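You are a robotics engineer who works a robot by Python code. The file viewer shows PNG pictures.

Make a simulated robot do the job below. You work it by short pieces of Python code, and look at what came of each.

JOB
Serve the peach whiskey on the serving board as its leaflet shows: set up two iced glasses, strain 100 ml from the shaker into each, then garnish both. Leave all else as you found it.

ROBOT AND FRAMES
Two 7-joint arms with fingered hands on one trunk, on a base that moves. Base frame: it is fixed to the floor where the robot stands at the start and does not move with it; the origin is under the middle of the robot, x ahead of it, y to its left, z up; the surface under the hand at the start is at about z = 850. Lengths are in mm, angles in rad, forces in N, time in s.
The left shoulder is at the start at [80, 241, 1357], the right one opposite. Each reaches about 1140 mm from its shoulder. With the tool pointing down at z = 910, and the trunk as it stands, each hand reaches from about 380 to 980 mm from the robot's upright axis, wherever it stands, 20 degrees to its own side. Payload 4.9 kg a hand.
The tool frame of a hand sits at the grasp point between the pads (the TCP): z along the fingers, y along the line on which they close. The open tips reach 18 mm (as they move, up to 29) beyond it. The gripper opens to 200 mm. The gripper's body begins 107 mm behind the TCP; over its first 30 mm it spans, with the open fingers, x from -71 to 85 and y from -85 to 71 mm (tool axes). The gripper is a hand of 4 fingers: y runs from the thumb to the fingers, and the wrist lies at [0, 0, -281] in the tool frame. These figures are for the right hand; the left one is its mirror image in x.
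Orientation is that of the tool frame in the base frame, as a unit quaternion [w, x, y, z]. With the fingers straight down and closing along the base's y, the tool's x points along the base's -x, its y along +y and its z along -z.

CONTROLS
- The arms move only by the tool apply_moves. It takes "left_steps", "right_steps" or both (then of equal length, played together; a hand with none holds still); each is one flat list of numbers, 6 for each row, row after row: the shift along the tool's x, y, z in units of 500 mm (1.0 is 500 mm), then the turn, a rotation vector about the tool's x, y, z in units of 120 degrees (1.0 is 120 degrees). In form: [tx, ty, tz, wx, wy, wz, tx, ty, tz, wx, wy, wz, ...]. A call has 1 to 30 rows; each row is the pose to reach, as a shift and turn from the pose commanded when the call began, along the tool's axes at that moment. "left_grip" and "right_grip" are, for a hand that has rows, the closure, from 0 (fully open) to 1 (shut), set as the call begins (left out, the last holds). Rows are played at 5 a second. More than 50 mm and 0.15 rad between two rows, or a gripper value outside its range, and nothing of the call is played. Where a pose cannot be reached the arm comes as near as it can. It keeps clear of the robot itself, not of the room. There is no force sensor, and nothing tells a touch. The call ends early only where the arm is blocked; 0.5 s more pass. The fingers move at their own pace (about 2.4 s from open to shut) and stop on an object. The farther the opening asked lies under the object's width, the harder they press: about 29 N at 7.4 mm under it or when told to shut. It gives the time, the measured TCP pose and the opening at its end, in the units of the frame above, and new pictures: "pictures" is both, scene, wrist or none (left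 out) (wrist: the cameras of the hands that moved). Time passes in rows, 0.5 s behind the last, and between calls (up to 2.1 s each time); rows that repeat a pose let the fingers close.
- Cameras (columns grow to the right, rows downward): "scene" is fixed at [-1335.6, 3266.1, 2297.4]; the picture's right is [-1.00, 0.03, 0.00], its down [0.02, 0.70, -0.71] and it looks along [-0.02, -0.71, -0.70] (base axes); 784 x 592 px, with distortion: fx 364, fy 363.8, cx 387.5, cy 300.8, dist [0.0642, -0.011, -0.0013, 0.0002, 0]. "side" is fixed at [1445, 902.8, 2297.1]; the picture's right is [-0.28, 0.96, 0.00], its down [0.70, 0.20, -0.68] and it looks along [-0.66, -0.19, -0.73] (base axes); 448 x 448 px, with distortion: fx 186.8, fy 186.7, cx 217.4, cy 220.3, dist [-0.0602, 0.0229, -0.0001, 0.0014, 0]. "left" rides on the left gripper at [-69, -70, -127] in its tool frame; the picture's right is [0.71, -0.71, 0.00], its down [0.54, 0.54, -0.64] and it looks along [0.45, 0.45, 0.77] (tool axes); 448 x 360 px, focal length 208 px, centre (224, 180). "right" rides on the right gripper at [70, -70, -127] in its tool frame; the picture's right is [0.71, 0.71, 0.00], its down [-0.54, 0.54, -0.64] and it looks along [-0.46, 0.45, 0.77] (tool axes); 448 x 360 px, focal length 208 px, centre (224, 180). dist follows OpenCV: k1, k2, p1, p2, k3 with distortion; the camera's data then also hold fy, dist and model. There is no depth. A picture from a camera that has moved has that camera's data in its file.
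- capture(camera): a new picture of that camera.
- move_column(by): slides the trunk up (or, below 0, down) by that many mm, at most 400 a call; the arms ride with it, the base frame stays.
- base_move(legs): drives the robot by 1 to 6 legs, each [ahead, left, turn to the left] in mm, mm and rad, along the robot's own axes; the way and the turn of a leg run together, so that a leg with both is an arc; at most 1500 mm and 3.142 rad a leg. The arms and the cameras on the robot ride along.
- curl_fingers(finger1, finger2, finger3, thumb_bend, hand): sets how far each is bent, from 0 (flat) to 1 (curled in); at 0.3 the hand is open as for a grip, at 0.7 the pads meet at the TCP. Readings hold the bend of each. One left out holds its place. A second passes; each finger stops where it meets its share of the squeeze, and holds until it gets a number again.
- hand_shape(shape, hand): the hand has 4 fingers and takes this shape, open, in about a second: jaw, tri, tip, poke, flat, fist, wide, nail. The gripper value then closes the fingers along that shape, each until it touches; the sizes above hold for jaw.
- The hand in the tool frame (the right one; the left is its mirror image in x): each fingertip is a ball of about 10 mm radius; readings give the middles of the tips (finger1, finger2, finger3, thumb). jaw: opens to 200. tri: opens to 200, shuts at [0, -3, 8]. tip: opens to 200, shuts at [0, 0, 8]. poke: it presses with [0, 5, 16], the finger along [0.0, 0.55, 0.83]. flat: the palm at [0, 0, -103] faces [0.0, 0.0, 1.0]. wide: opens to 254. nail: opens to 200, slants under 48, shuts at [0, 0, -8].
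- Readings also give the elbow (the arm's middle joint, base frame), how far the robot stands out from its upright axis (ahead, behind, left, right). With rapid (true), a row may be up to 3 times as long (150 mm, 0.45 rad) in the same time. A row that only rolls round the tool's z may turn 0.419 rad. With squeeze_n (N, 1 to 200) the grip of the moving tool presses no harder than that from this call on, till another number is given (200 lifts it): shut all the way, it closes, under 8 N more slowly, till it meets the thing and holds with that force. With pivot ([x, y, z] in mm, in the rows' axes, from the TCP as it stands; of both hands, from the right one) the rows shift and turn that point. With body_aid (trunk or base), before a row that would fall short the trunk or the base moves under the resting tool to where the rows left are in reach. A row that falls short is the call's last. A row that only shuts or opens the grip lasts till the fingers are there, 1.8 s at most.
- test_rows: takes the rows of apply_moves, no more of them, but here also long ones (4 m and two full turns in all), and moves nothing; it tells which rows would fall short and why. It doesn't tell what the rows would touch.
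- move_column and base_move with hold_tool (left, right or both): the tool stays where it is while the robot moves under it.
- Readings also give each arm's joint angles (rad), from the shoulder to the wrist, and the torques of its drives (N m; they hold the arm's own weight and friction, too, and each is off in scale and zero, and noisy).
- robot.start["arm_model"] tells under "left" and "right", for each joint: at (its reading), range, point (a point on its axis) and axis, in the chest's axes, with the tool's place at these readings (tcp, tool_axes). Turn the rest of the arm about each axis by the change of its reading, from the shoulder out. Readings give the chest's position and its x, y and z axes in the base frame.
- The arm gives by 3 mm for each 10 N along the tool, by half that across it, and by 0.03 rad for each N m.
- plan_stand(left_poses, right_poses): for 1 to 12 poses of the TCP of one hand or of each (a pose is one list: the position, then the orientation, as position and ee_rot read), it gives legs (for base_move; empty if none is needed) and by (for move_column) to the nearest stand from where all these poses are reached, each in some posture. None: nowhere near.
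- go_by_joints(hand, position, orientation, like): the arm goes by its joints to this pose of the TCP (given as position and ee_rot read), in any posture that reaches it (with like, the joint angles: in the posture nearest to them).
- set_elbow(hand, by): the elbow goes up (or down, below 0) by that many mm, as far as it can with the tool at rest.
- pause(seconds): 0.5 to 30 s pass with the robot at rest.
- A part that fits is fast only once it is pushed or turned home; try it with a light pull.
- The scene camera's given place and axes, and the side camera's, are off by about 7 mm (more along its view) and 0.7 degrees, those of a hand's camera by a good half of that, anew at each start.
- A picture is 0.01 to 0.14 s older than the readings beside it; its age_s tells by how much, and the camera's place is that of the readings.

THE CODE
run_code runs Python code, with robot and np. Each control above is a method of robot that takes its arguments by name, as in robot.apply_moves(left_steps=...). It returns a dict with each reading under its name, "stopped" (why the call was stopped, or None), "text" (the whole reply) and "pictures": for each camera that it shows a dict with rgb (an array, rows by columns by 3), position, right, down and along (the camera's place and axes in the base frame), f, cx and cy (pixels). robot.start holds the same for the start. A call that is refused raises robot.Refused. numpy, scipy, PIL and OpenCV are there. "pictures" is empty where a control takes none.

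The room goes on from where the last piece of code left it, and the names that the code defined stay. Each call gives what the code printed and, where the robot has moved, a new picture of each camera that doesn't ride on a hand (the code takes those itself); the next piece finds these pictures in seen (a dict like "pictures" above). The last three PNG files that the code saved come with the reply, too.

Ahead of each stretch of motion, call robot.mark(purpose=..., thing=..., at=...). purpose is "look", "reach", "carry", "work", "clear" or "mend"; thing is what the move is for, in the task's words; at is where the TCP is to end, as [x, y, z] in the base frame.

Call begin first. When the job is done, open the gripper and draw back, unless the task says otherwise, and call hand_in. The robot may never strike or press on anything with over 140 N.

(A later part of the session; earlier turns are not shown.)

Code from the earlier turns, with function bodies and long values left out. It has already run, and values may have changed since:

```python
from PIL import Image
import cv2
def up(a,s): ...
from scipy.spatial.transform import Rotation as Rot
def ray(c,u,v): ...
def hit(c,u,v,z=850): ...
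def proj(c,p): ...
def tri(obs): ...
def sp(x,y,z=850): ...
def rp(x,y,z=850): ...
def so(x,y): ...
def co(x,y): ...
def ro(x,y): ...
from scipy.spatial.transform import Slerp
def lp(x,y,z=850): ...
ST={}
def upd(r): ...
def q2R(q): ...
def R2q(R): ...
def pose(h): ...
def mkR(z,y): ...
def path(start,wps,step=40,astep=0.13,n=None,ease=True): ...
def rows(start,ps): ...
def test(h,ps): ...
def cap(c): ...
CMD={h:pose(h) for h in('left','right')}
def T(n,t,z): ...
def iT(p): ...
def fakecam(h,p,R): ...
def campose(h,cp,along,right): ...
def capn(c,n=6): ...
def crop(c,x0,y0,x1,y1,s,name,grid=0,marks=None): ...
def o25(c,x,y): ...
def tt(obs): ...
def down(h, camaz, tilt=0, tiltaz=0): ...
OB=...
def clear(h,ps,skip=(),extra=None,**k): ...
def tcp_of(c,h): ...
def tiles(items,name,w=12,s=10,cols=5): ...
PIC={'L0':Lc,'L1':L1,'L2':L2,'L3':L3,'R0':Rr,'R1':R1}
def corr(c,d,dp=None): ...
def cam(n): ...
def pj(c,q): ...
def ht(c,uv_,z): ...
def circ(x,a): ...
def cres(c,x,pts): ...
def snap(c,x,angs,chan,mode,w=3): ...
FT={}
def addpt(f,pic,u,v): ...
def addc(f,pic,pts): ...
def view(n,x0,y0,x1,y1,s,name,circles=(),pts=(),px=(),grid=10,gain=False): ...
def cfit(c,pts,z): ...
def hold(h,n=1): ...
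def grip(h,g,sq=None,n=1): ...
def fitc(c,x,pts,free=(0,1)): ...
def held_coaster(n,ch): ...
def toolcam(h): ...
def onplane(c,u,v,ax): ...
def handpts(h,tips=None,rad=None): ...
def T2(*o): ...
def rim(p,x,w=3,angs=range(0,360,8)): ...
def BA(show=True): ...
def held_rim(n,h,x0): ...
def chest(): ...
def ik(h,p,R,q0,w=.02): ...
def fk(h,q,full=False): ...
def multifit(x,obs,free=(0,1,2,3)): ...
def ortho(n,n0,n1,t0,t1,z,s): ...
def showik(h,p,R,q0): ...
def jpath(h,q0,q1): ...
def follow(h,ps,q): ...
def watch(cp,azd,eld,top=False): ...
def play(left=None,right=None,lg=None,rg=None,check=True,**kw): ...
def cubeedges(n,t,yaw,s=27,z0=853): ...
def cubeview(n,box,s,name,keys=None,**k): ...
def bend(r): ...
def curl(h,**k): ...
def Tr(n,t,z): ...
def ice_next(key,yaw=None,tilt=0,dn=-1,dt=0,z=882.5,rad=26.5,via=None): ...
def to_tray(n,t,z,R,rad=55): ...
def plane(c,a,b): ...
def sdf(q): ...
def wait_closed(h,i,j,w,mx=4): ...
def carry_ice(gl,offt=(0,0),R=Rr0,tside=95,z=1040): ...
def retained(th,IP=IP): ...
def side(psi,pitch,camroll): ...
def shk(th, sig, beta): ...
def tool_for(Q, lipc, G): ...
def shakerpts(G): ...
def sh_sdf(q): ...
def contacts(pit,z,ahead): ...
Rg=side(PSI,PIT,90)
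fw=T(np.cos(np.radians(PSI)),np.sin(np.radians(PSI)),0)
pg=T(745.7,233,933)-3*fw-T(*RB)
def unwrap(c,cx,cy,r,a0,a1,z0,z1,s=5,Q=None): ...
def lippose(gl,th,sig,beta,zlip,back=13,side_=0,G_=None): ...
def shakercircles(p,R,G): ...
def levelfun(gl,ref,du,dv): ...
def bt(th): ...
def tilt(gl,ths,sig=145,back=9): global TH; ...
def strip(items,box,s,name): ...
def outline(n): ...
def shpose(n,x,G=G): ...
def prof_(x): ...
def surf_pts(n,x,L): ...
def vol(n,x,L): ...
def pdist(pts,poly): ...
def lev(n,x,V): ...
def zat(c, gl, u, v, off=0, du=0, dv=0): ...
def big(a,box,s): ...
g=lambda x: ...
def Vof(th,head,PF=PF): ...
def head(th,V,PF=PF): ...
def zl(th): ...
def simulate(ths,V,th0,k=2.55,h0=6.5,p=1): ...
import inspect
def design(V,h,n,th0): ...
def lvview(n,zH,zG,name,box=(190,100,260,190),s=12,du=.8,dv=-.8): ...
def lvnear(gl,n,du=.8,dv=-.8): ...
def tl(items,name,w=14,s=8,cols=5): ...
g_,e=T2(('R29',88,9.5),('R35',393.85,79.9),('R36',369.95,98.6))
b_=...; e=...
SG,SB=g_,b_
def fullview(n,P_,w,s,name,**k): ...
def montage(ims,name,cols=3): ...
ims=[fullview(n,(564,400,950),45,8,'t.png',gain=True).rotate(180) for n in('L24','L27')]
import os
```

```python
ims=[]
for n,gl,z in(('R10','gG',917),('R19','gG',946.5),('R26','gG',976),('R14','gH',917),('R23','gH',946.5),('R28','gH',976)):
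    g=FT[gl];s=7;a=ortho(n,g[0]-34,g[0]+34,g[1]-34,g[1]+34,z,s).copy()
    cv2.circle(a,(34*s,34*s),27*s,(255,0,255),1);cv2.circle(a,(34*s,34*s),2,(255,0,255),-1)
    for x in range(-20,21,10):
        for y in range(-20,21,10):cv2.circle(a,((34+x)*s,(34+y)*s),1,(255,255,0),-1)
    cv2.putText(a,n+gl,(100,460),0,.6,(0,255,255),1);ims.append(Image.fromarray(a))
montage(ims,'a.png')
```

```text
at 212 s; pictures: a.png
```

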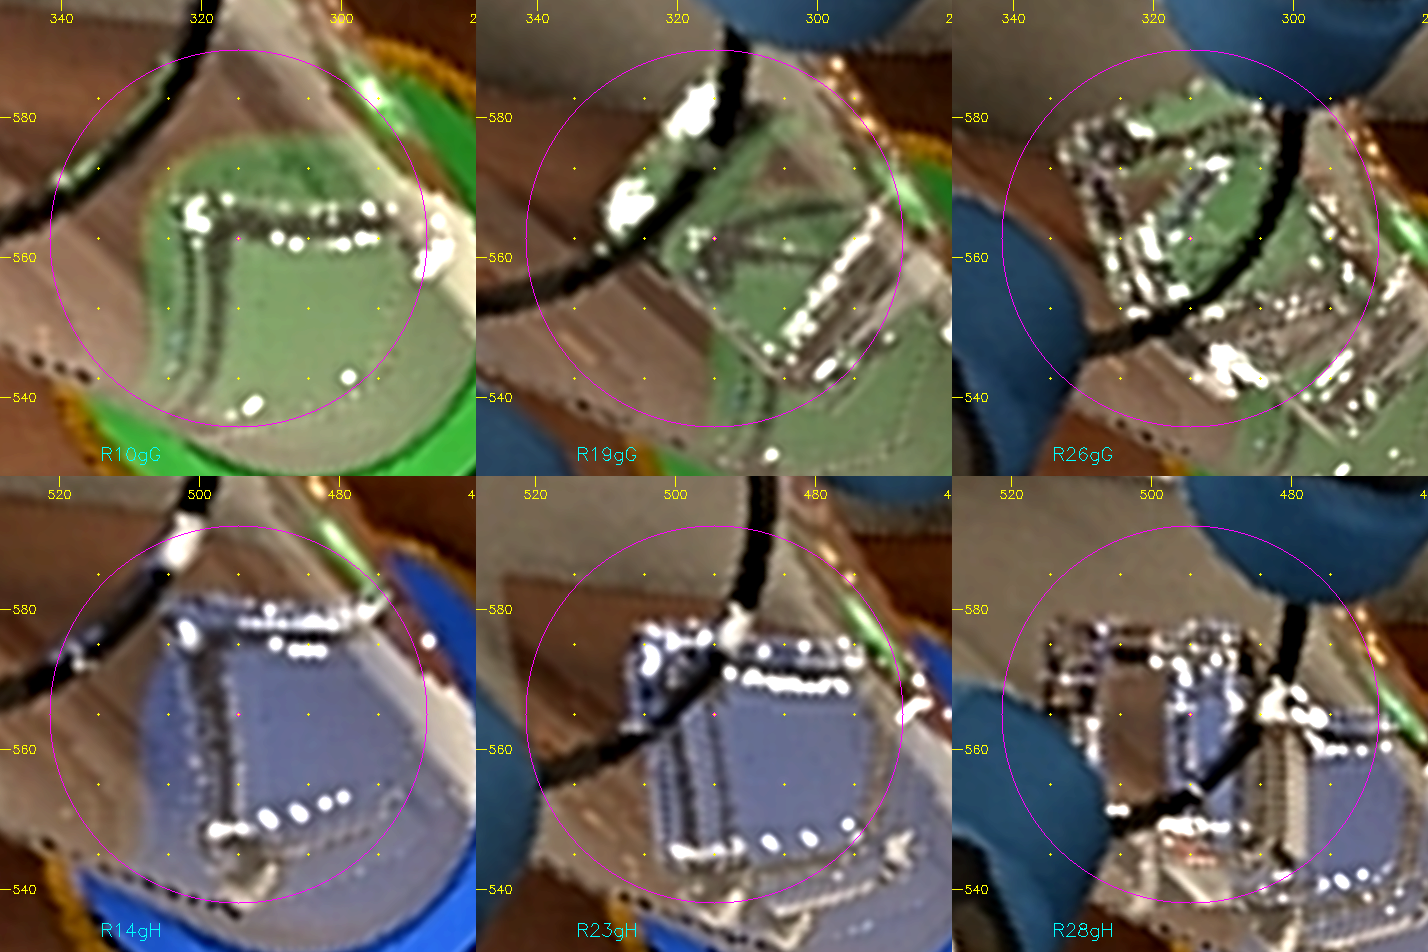

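```python
for n,px in(('R29',[(200,72),(207,40),(213,5)]),('R40',[(229,56),(243,20),(236,45)])):
    print(n,np.round(ht(cam(n),px,850)))
view('R33',224,0,448,200,5,'a.png',grid=20,pts=[[n,t,850] for n in(880,920,960,1000) for t in(150,200,250,300)])
view('R29',160,0,300,120,8,'b.png',grid=20,gain=True,pts=[[n,t,850] for n in(880,920,960,1000) for t in(200,250,300,400)])
view('L37',250,100,448,280,5,'c.png',grid=20,pts=[[n,t,850] for n in(880,920,960,1000) for t in(400,500,600,700)])
```

```text
R29 [[981. 458. 850.]
 [983. 367. 850.]
 [991. 300. 850.]]
R40 [[978. 425. 850.]
 [968. 335. 850.]
 [965. 380. 850.]]
at 212 s; pictures: a.png, b.png, c.png
```

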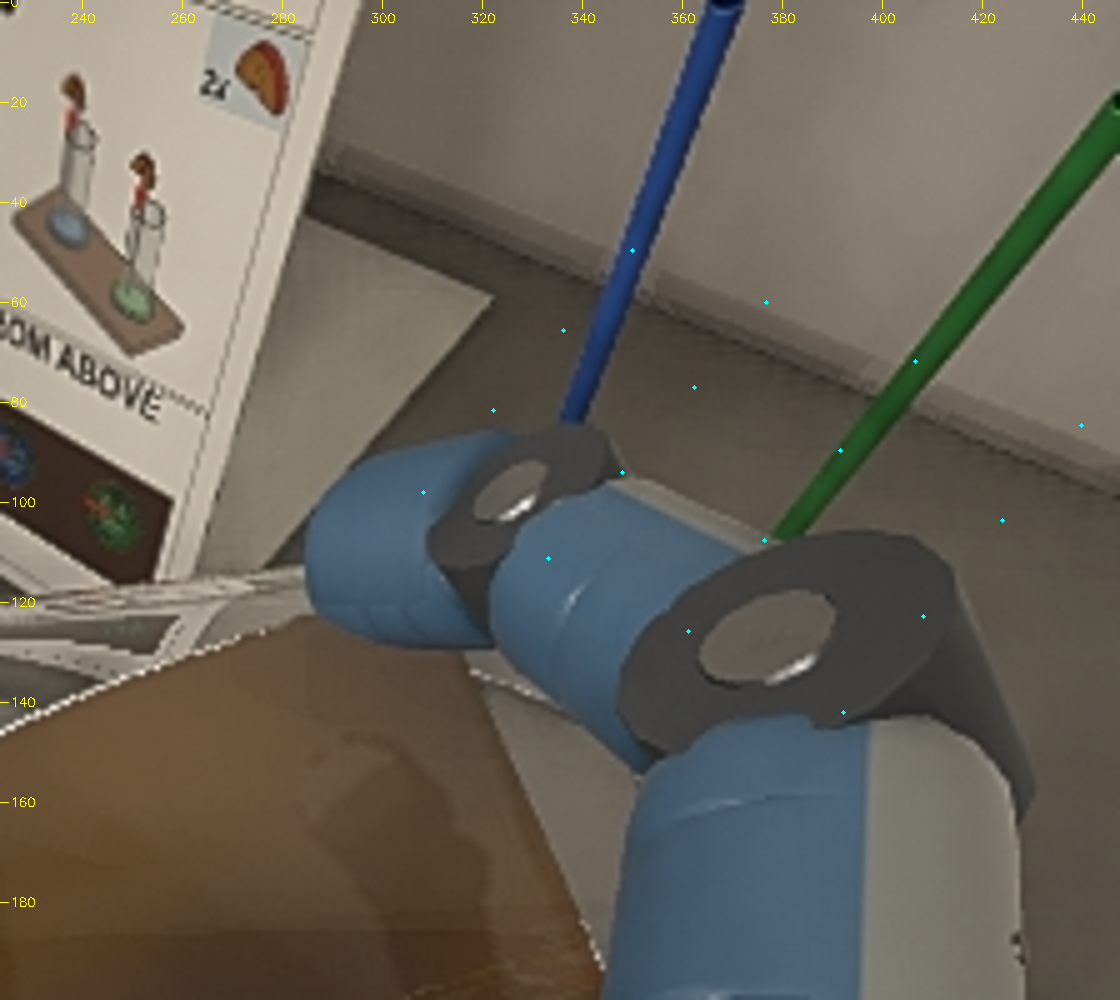

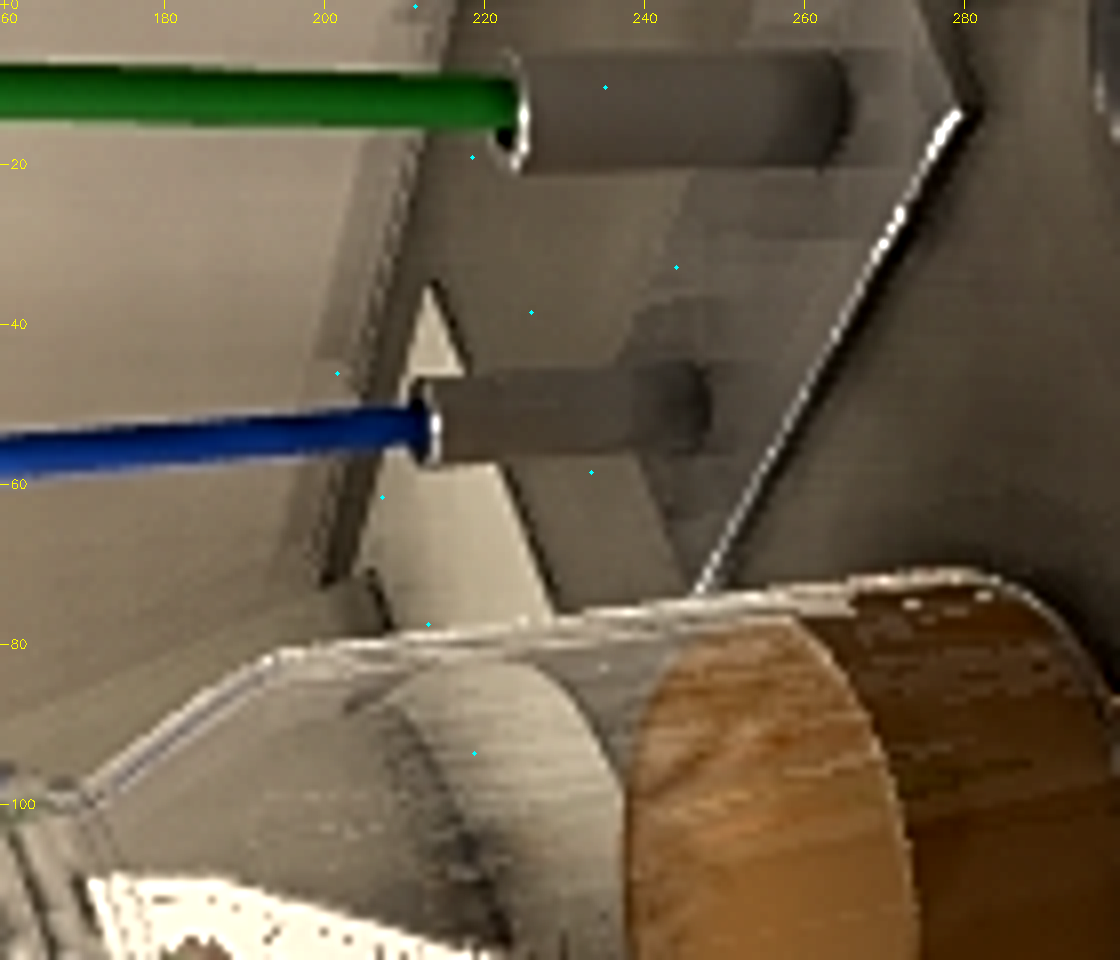

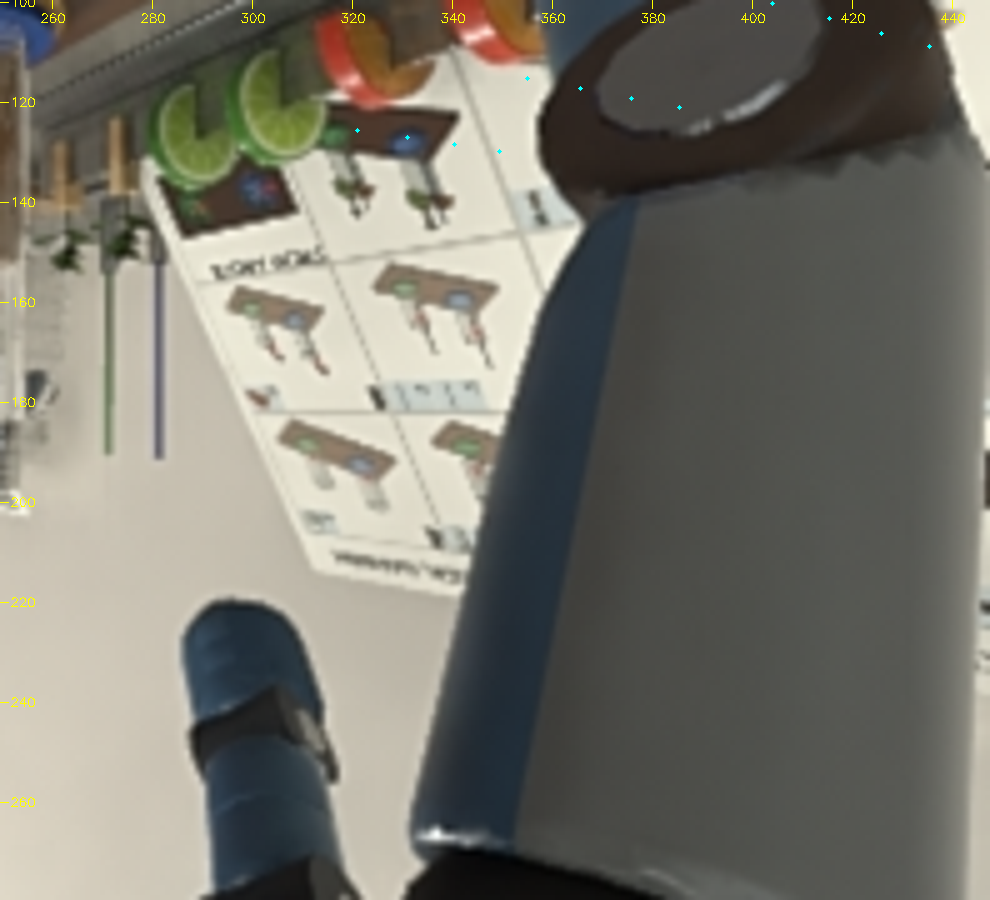

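```python
OB['straw1']=(853.5,191,4,1047);OB['straw2']=(853.2,251.6,4,1047)
for az in(-180,-165,-150,-135,-110,-90):
    R=down('right',az)
    print(az,'blue',clear('right',[(T(853.2,251.6,z),R) for z in(1100,1070,1045,1024.5)],rad=24,skip=('straw2',)),'green',clear('right',[(T(853.5,191,z),R) for z in(1100,1070,1045,1024.5)],rad=24,skip=('straw1','straw2')))
q0=ST['right_joint angles'];print(q0,[np.round(j['range'],2).tolist() for j in robot.start['arm_model']['right']['joints']] if 'joints' in robot.start['arm_model']['right'] else robot.start['arm_model']['right'].keys())
print(ST['trunk travel left (down, up)'],iT(ST['chest position']))
a=CMD['right']
for az in(-180,-160,-110,-90):
    R=down('right',az)
    w1=(pg-fw*62+[0,0,16],Rg);Rm=Slerp([0,1],Rot.concatenate([Rg,R]))
    w2=(pg-fw*105+[0,0,90],Rm(.2));w3=(T(720,175,1120),Rm(.6));w4=(T(835,240,1105),R);w5=(T(853.2,251.6,1078),R)
    ps=path(a,[w1,w2,w3,w4,w5])
    print(az,len(ps),test('right',ps)[:200]);q=follow('right',ps,q0)
    ps2=path(ps[-1],[(T(853.2,251.6,1024),R),(T(853.2,251.6,1100),R),(T(780,310,1190),R),(T(600,450,1205),R),(T(543,494,1205),R)]);q=follow('right',ps2,q)
    q=follow('right',path(ps2[-1],[(T(543,494,1058),R)]),q)
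```

```text
-180 blue {'straw1': (26, 3), 'leaflet': (14, 3), 'cap': (30, 3), 'neck': (41, 3), 'shaker': (44, 3)} green {'cap': (31, 3), 'neck': (39, 3), 'shaker': (46, 3)}
-165 blue {'straw1': (14, 3), 'leaflet': (4, 3), 'cap': (33, 3), 'neck': (45, 3), 'shaker': (45, 3)} green {'cap': (26, 3), 'neck': (32, 3), 'shaker': (44, 3)}
-150 blue {'straw1': (2, 3), 'leaflet': (6, 3), 'cap': (25, 3), 'neck': (34, 3), 'shaker': (42, 3)} green {'cap': (26, 3), 'neck': (32, 3), 'shaker': (44, 3)}
-135 blue {'straw1': (-4, 3), 'leaflet': (12, 3), 'cap': (20, 3), 'neck': (27, 3), 'shaker': (40, 3)} green {'cap': (30, 3), 'neck': (38, 3), 'shaker': (46, 3)}
-110 blue {'straw1': (9, 3), 'leaflet': (26, 3), 'cap': (22, 3), 'neck': (29, 3), 'shaker': (40, 3)} green {'cap': (42, 3), 'neck': (54, 3), 'shaker': (52, 3)}
-90 blue {'straw1': (26, 3), 'leaflet': (14, 3), 'cap': (30, 3), 'neck': (41, 3), 'shaker': (44, 3)} green {'cap': (31, 3), 'neck': (39, 3), 'shaker': (46, 3)}
[1.178, 1.019, -1.977, 1.831, 0.325, -0.061, -1.756] dict_keys(['at', 'range', 'point', 'axis', 'slides', 'tcp', 'tool_axes'])
[-375.0, 465.0] [   4.2  330.8 1358.6]
-180 24 every row is in reach
right fingertips at the last pose, as now bent (base frame): [[842.0, -122.0, 1071.0], [948.0, -185.0, 1071.0], [887.0, -290.0, 1071.0], [782.0, -229.0, 1071.0]]
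[0.2, 1.26, -0.94, 1.03, 0.95, -1.9, -0.15] err 0.000 elbow [ 512.   43. 1247.] wrist [ 853.  252. 1359.]
[0.05, 1.45, -1.17, 1.72, 1.51, -1.98, 0.85] err 0.000 elbow [ 528.  113. 1323.] wrist [ 543.  494. 1486.]
[0.1, 1.28, -1.35, 1.76, 1.32, -1.84, 0.81] err 0.000 elbow [ 513.   92. 1241.] wrist [ 543.  494. 1339.]
-160 21 every row is in reach
right fingertips at the last pose, as now bent (base frame): [[814.0, -135.0, 1071.0], [935.0, -158.0, 1071.0], [914.0, -278.0, 1071.0], [794.0, -256.0, 1071.0]]
[0.24, 1.33, -1.11, 1.03, 1.12, -1.82, -0.45] err 0.000 elbow [ 516.   26. 1273.] wrist [ 853.  252. 1359.]
[0.05, 1.45, -1.17, 1.72, 1.51, -1.98, 0.5] err 0.000 elbow [ 528.  113. 1323.] wrist [ 543.  494. 1486.]
[0.1, 1.28, -1.35, 1.76, 1.32, -1.84, 0.46] err 0.000 elbow [ 513.   92. 1241.] wrist [ 543.  494. 1339.]
-110 17 every row is in reach
right fingertips at the last pose, as now bent (base frame): [[777.0, -199.0, 1071.0], [872.0, -122.0, 1071.0], [950.0, -215.0, 1071.0], [857.0, -293.0, 1071.0]]
[0.3, 1.6, -1.62, 1.03, 1.62, -1.54, -1.27] err 0.000 elbow [ 520.    4. 1369.] wrist [ 853.  252. 1359.]
[0.13, 1.79, -1.5, 1.72, 1.8, -1.61, -0.4] err 0.000 elbow [ 518.   81. 1461.] wrist [ 543.  494. 1486.]
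[0.12, 1.63, -1.67, 1.76, 1.61, -1.46, -0.37] err 0.000 elbow [ 529.   82. 1383.] wrist [ 543.  494. 1339.]
-90 16 every row is in reach
right fingertips at the last pose, as now bent (base frame): [[780.0, -230.0, 1071.0], [842.0, -124.0, 1071.0], [948.0, -185.0, 1071.0], [887.0, -290.0, 1071.0]]
[0.29, 1.68, -1.78, 1.03, 1.78, -1.45, -1.63] err 0.000 elbow [ 519.    9. 1401.] wrist [ 853.  252. 1359.]
[0.13, 1.95, -1.64, 1.72, 1.94, -1.45, -0.8] err 0.000 elbow [ 499.   83. 1522.] wrist [ 543.  494. 1486.]
[0.1, 1.79, -1.82, 1.76, 1.75, -1.29, -0.74] err 0.000 elbow [ 521.   94. 1446.] wrist [ 543.  494. 1339.]
at 212 s; pictures: scene, side
```

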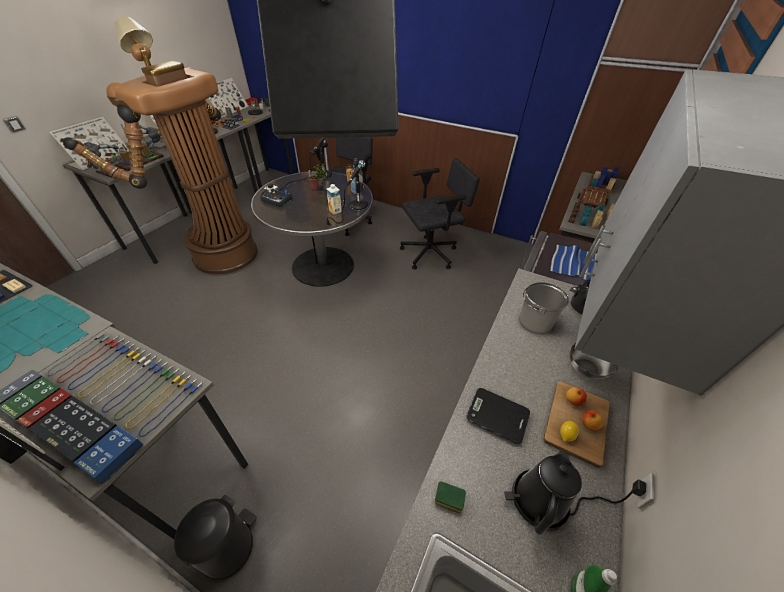

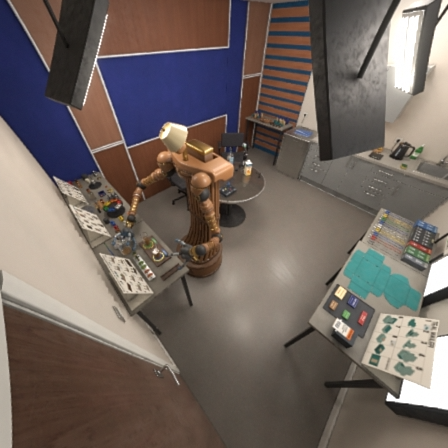

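```python
Rs=down('right',-100);a=CMD['right'];Rm=Slerp([0,1],Rot.concatenate([Rg,Rs]))
w1=(pg-fw*62+[0,0,18],Rg);w2=(pg-fw*92+[0,0,90],Rm(.15));w3=(T(715,165,1135),Rm(.6));w4=(T(828,236,1115),Rs);w5=(Tr(853.2,251.6,1076),Rs)
ps=path(a,[w1,w2,w3,w4,w5],step=36)
k=4
c1=clear('right',ps[:k+2],rad=86);print(c1)
for i,p in enumerate(ps):
    rad=86 if i<=k else max(24,86-8*(i-k-1))
    print(i,np.round(iT(p[0])),rad,clear('right',[p],rad=rad),)
```

```text
{'shaker': (7, 0), 'straw1': (53, 0), 'mint': (53, 0), 'cap': (13, 0), 'neck': (31, 0), 'table': (13, 0), 'board': (13, 0)}
0 [727. 212. 938.] 86 {'shaker': (7, 0), 'straw1': (53, 0), 'mint': (53, 0), 'cap': (13, 0), 'neck': (31, 0), 'table': (13, 0), 'board': (13, 0)}
1 [704. 189. 948.] 86 {'shaker': (22, 0), 'cap': (24, 0), 'neck': (42, 0), 'table': (23, 0), 'board': (14, 0)}
2 [690. 175. 972.] 86 {'shaker': (44, 0), 'cap': (31, 0), 'neck': (48, 0), 'table': (47, 0), 'board': (38, 0)}
3 [ 681.  166. 1010.] 86 {'cap': (51, 0), 'neck': (51, 0)}
4 [ 682.  162. 1039.] 86 {'neck': (56, 0)}
5 [ 686.  160. 1066.] 86 {}
6 [ 692.  159. 1092.] 78 {}
7 [ 699.  160. 1114.] 70 {}
8 [ 707.  161. 1129.] 62 {}
9 [ 715.  165. 1135.] 54 {}
10 [ 728.  173. 1134.] 46 {}
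11 [ 749.  187. 1132.] 38 {}
12 [ 776.  204. 1128.] 30 {'neck': (58, 0)}
13 [ 803.  221. 1123.] 24 {'neck': (58, 0)}
14 [ 827.  235. 1116.] 24 {'straw1': (55, 0), 'straw2': (51, 0)}
15 [ 846.  246. 1092.] 24 {'straw1': (39, 0), 'straw2': (28, 0), 'neck': (58, 0), 'leaflet': (36, 0)}
16 [ 854.  251. 1076.] 24 {'straw1': (34, 0), 'straw2': (18, 0), 'cap': (59, 0), 'neck': (53, 0), 'leaflet': (24, 0)}
at 212 s; pictures: none, as the robot has not moved
```

```python
robot.mark(purpose='clear',thing='shaker',at=[float(x) for x in ps[k][0]])
r=play(right=ps[:k+1])
robot.mark(purpose='reach',thing='blue straw',at=[float(x) for x in T(853.2,251.6,1024.5)])
r=play(right=ps[k+1:],rg=0.86)
print(np.round(r['right_fingertips'],1))
PIC['R41']=capn('right',6);PIC['L38']=capn('left',6)
p,R=tcp_of(PIC['R41'],'right');print(np.round(iT(p),1))
view('R41',124,60,324,260,5,'a.png',pts=[[*SB[:2],z] for z in(853,910,1000,SB[2])]+[iT(p+R.apply([0,0,z])) for z in(8,)],grid=20)
view('L38',240,130,320,240,8,'b.png',pts=[[*SB[:2],z] for z in(853,910,1000,SB[2])]+[iT(p+R.apply([0,0,z])) for z in(8,)],grid=20)
```

```text
right t 213.3 pos [ 672.1 -200.5 1040.4] err [ 0.5 -0.1  1.8] rot err 0.005 open 152.5 q [1.318, 1.293, -1.897, 2.234, 0.583, -0.504, -1.583] elbow [41.9, -383.7, 1220.4]
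right t 216.9 pos [ 865.8 -209.1 1078.1] err [0.9 0.7 2.1] rot err 0.006 open 28.8 q [0.295, 1.644, -1.686, 1.047, 1.689, -1.508, -1.429] elbow [449.5, -257.6, 1384.4]
[[ 22.5  -0.1   8.2]
 [ -0.4  23.9   6.9]
 [-23.4   0.    7.7]
 [  0.4 -24.6   8.2]]
[ 854.   251.7 1074.9]
at 217 s; pictures: scene, side, a.png, b.png
```

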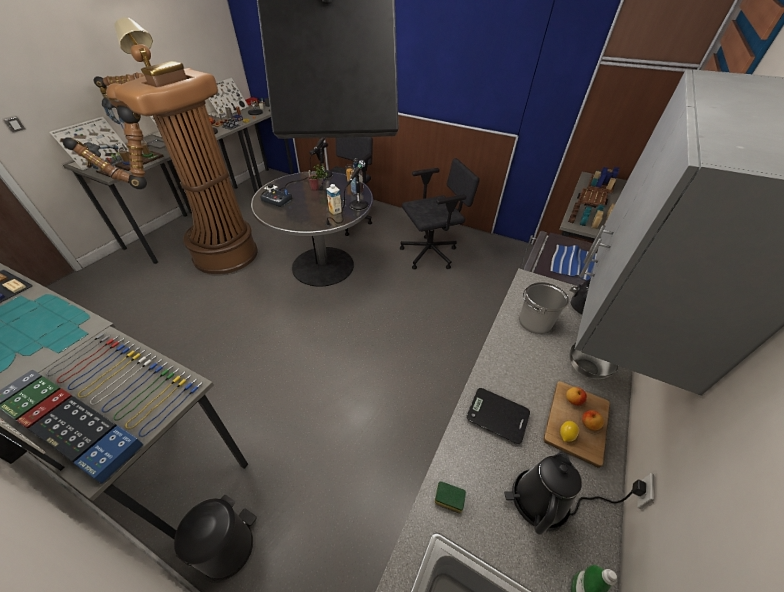

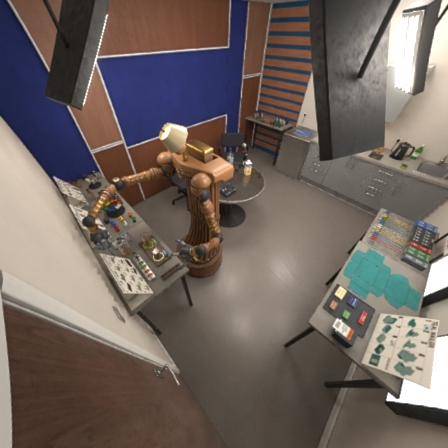

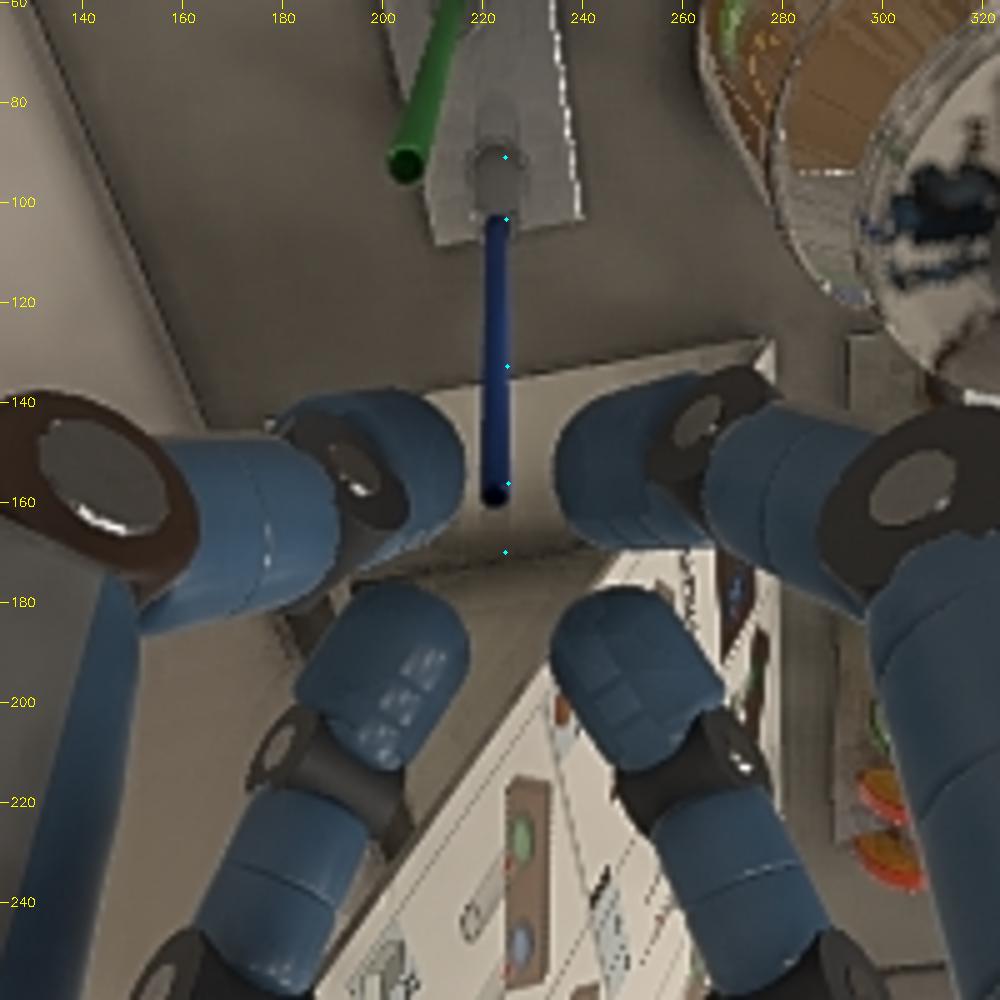

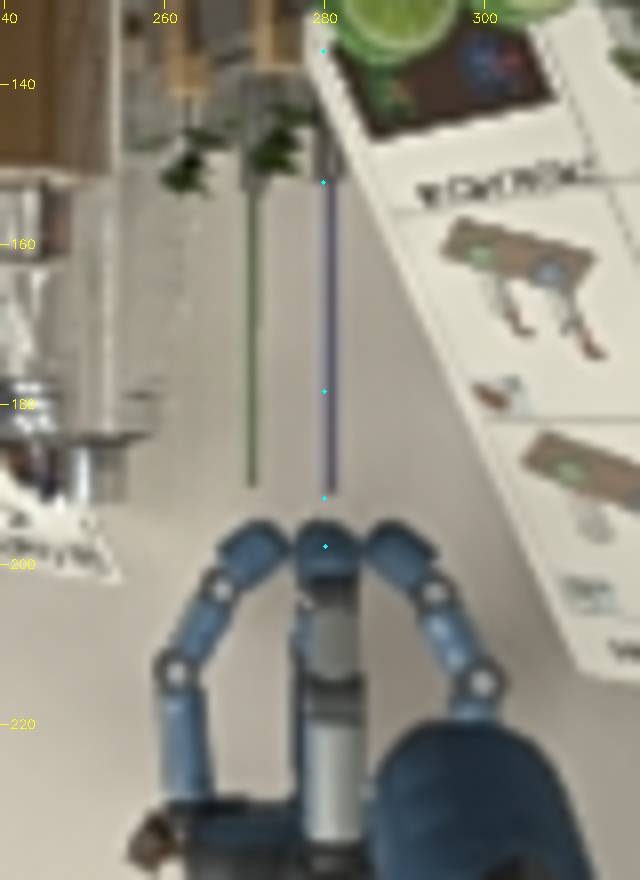

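```python
sb=ht(cam('R41'),(222.4,158.5),1046.3)[0];sg=ht(cam('R41'),(204.4,92.2),1046.5)[0];print(sb,sg)
off=sb[:2]-iT(p)[:2];print(off)
tgt=CMD['right'][0]+T(off[0],off[1],0);tgt[2]=1023.5
ps=path(CMD['right'],[(np.r_[tgt[:2],1058],Rs),(tgt,Rs)],step=18)
r=play(right=ps)
r=grip('right',1,10)
print(r['right_opening'],np.round(r['right_fingertips'],1))
PIC['R42']=capn('right',4)
view('R42',164,80,284,220,7,'a.png',grid=20)
```

```text
[ 856.2  253.6 1046.3] [ 858.6  193.6 1046.5]
[2.3 1.9]
right t 218.1 pos [ 867.2 -209.1 1024.5] err [-0.6  0.2  1. ] rot err 0.007 open 28.8 q [0.286, 1.58, -1.714, 1.031, 1.649, -1.452, -1.435] elbow [453.2, -256.0, 1354.6]
right t 219.6 pos [ 867.4 -209.3 1024.9] err [-0.4 -0.   1.4] rot err 0.007 open 0.0 q [0.286, 1.58, -1.714, 1.031, 1.649, -1.452, -1.435] elbow [453.2, -256.0, 1354.6]
0.0 [[ 10.6  -0.1   7.6]
 [  0.3  11.3   9.4]
 [-11.2   0.7   9.2]
 [ -0.1 -10.3   8.9]]
at 220 s; pictures: scene, side, a.png
```

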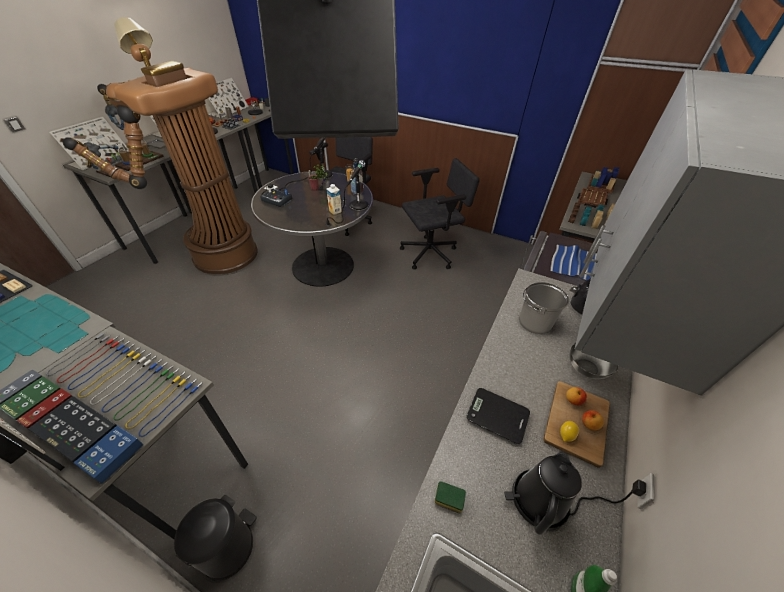

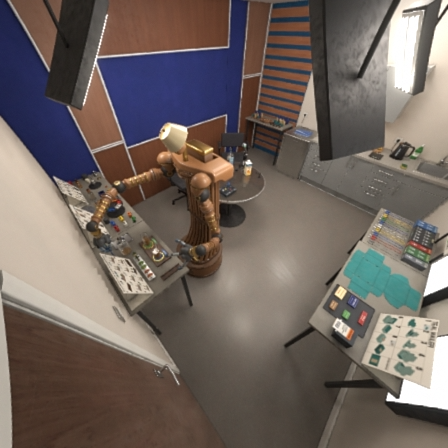

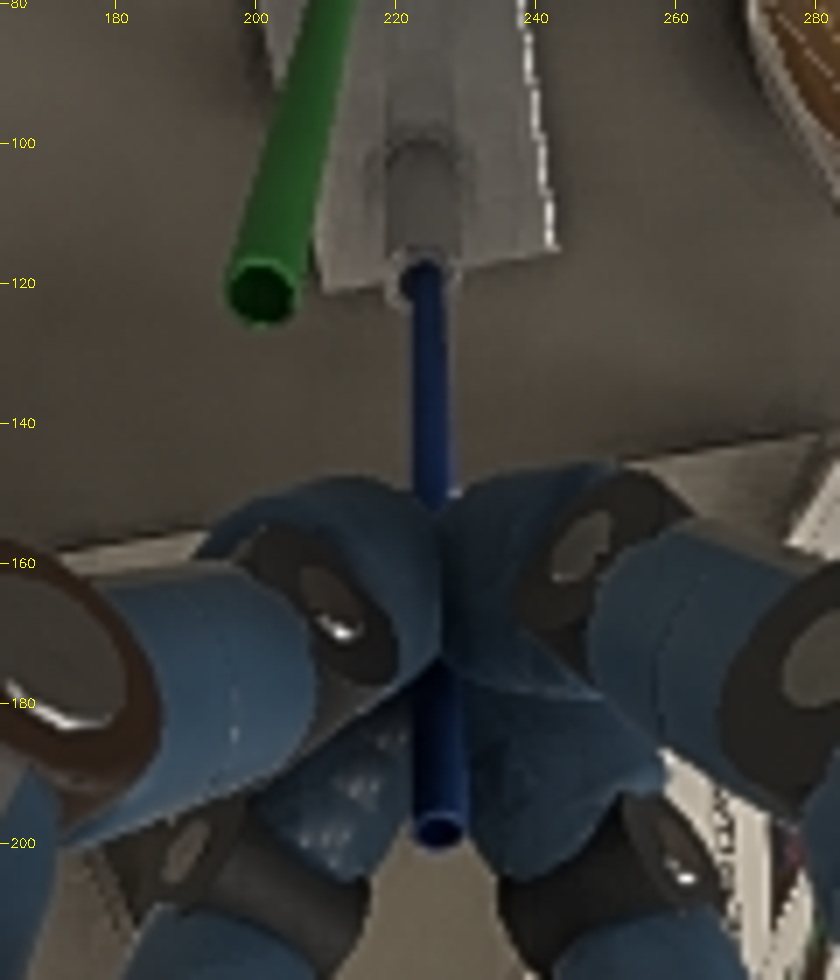

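```python
STR=np.array([[0,0,z,4] for z in np.arange(20,172,10.)])
a=CMD['right'];gH=FT['gH'];gG=FT['gG']
end=(Tr(gH[0]-20,gH[1],1203),Rs)
ps=path(a,[(a[0]+[0,0,40],Rs),(a[0]+[0,0,80],Rs),(T(815,285,1178),Rs),(T(690,385,1218),Rs),(T(575,470,1216),Rs),end],step=34)
for p_ in ps:print(np.round(iT(p_[0])),clear('right',[p_],rad=11,extra=STR,skip=('straw2',)))
cl=clear('right',ps[3:],rad=11,extra=STR,skip=('straw2',));assert min(v[0] for v in cl.values())>8
robot.mark(purpose='carry',thing='blue straw into the host glass',at=[float(x) for x in T(gH[0]-21,gH[1],1060)])
r=play(right=ps)
PIC['R43']=capn('right',6);PIC['L39']=capn('left',6)
p,R=tcp_of(PIC['R43'],'right');print(np.round(iT(p),1))
view('R43',164,60,284,220,7,'a.png',grid=20,circles=[gH],pts=[iT(p+R.apply([0,0,z])) for z in(-22,50,100,170)])
view('L39',190,130,290,300,6,'b.png',grid=20,circles=[gH],pts=[iT(p+R.apply([0,0,z])) for z in(-22,50,100,170)])
```

```text
[ 856.  253. 1043.] {'straw1': (26, 0), 'cap': (46, 0), 'neck': (50, 0), 'table': (19, 0), 'leaflet': (24, 0)}
[ 856.  253. 1075.] {'straw1': (41, 0), 'table': (51, 0), 'leaflet': (27, 0)}
[ 856.  253. 1107.] {'straw1': (54, 0), 'leaflet': (39, 0)}
[ 847.  260. 1138.] {'shaker': (54, 0), 'leaflet': (52, 0)}
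[ 828.  275. 1165.] {'shaker': (43, 0), 'cap': (51, 0), 'leaflet': (44, 0)}
[ 809.  290. 1182.] {'shaker': (43, 0), 'cap': (44, 0), 'leaflet': (42, 0)}
[ 788.  307. 1194.] {'shaker': (51, 0), 'cap': (44, 0), 'leaflet': (55, 0)}
[ 763.  327. 1204.] {'cap': (55, 0)}
[ 737.  348. 1212.] {}
[ 711.  369. 1217.] {}
[ 685.  389. 1218.] {}
[ 659.  408. 1218.] {}
[ 632.  427. 1218.] {}
[ 606.  447. 1217.] {'glassH': (40, 0)}
[ 580.  466. 1216.] {'glassH': (25, 0)}
[ 556.  485. 1209.] {'glassH': (18, 0)}
[ 546.  494. 1203.] {'glassH': (12, 0)}
right t 223.5 pos [ 720.2  157.6 1202.7] err [ 0.7  3.  -0.3] rot err 0.006 open 0.0 q [0.12, 1.873, -1.567, 1.714, 1.869, -1.532, -0.586] elbow [481.6, -183.8, 1490.0]
[ 544.6  495.6 1201.7]
at 224 s; pictures: scene, side, a.png, b.png
```

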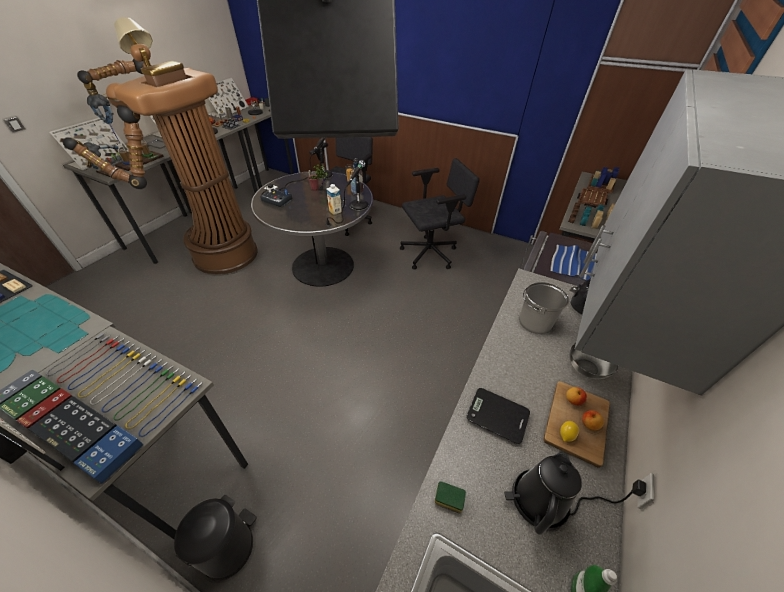

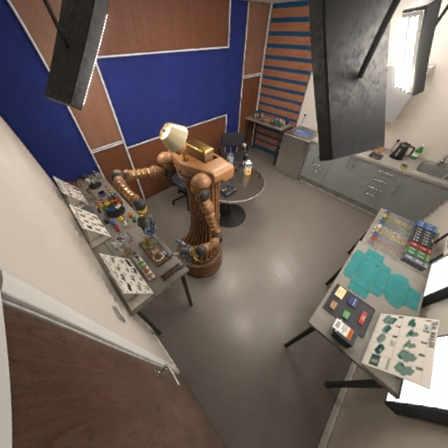

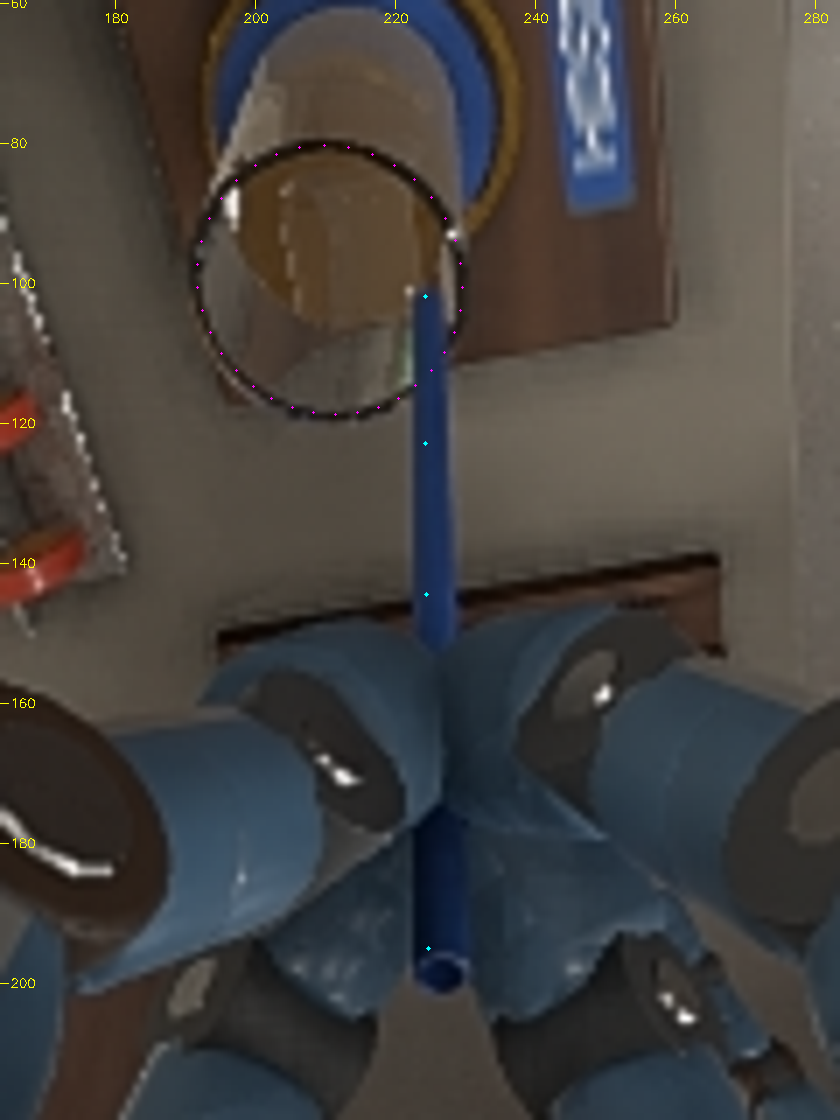

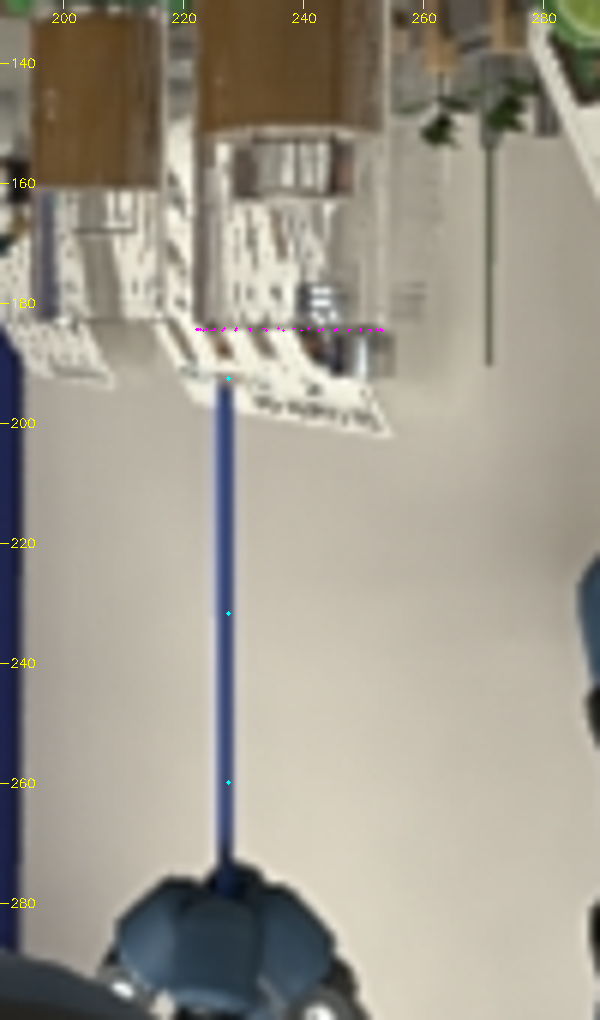

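```python
def topview(n,gl,z,s=9,w=36):
    g=FT[gl];a=ortho(n,g[0]-w,g[0]+w,g[1]-w,g[1]+w,z,s).copy()
    cv2.circle(a,(w*s,w*s),27*s,(255,0,255),1);cv2.circle(a,(w*s,w*s),2,(255,0,255),-1)
    for x in range(-20,21,10):
        for y in range(-20,21,10):cv2.circle(a,((w+x)*s,(w+y)*s),1,(255,255,0),-1)
    cv2.putText(a,'%s %s %d'%(n,gl,z),(100,2*w*s-10),0,.6,(0,255,255),1);return Image.fromarray(a)
PIC['R43']=capn('right',16)
montage([topview('R43','gH',977),topview('R43','gH',1017.3)],'a.png',2)
print(ht(cam('R43'),(224.6,101.6),1031.5)-np.r_[gH[:2],0],T2(('R43',224.6,101.6),('L39',226.8,193)))
```

```text
[[ -21.     0.3 1031.5]] (array([ 543.7,  494.3, 1032.6]), [[0.2, -0.1], [0.2, 0.0]])
at 224 s; pictures: a.png
```

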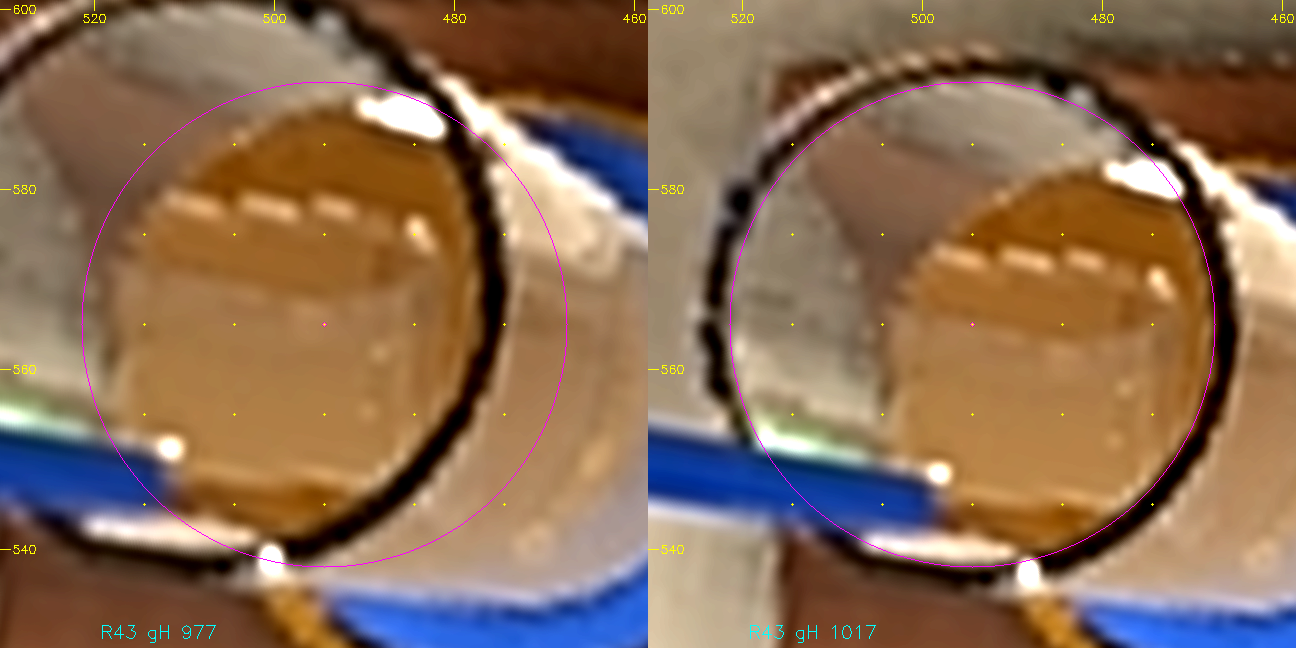

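```python
a=CMD['right']
p1=a[0]+T(-1.5,0,0);p1[2]=1155
r=play(right=path(a,[(np.r_[a[0][:2],1180],Rs),(p1,Rs)],step=20))
PIC['R44']=capn('right',10);PIC['L40']=capn('left',8)
p,R=tcp_of(PIC['R44'],'right');print(np.round(iT(p),1))
view('R44',184,70,254,150,10,'a.png',grid=10,circles=[gH],pts=[iT(p+R.apply([0,0,z])) for z in(100,169)],gain=True)
view('L40',205,140,265,210,12,'b.png',grid=10,circles=[gH],pts=[iT(p+R.apply([0,0,z])) for z in(100,169)])
```

```text
right t 224.7 pos [ 718.1  156.7 1155.9] err [-0.1  1.3  0.9] rot err 0.007 open 0.0 q [0.12, 1.822, -1.621, 1.745, 1.81, -1.48, -0.567] elbow [485.7, -188.1, 1468.0]
[ 542.6  494.5 1153.2]
at 225 s; pictures: scene, side, a.png, b.png
```

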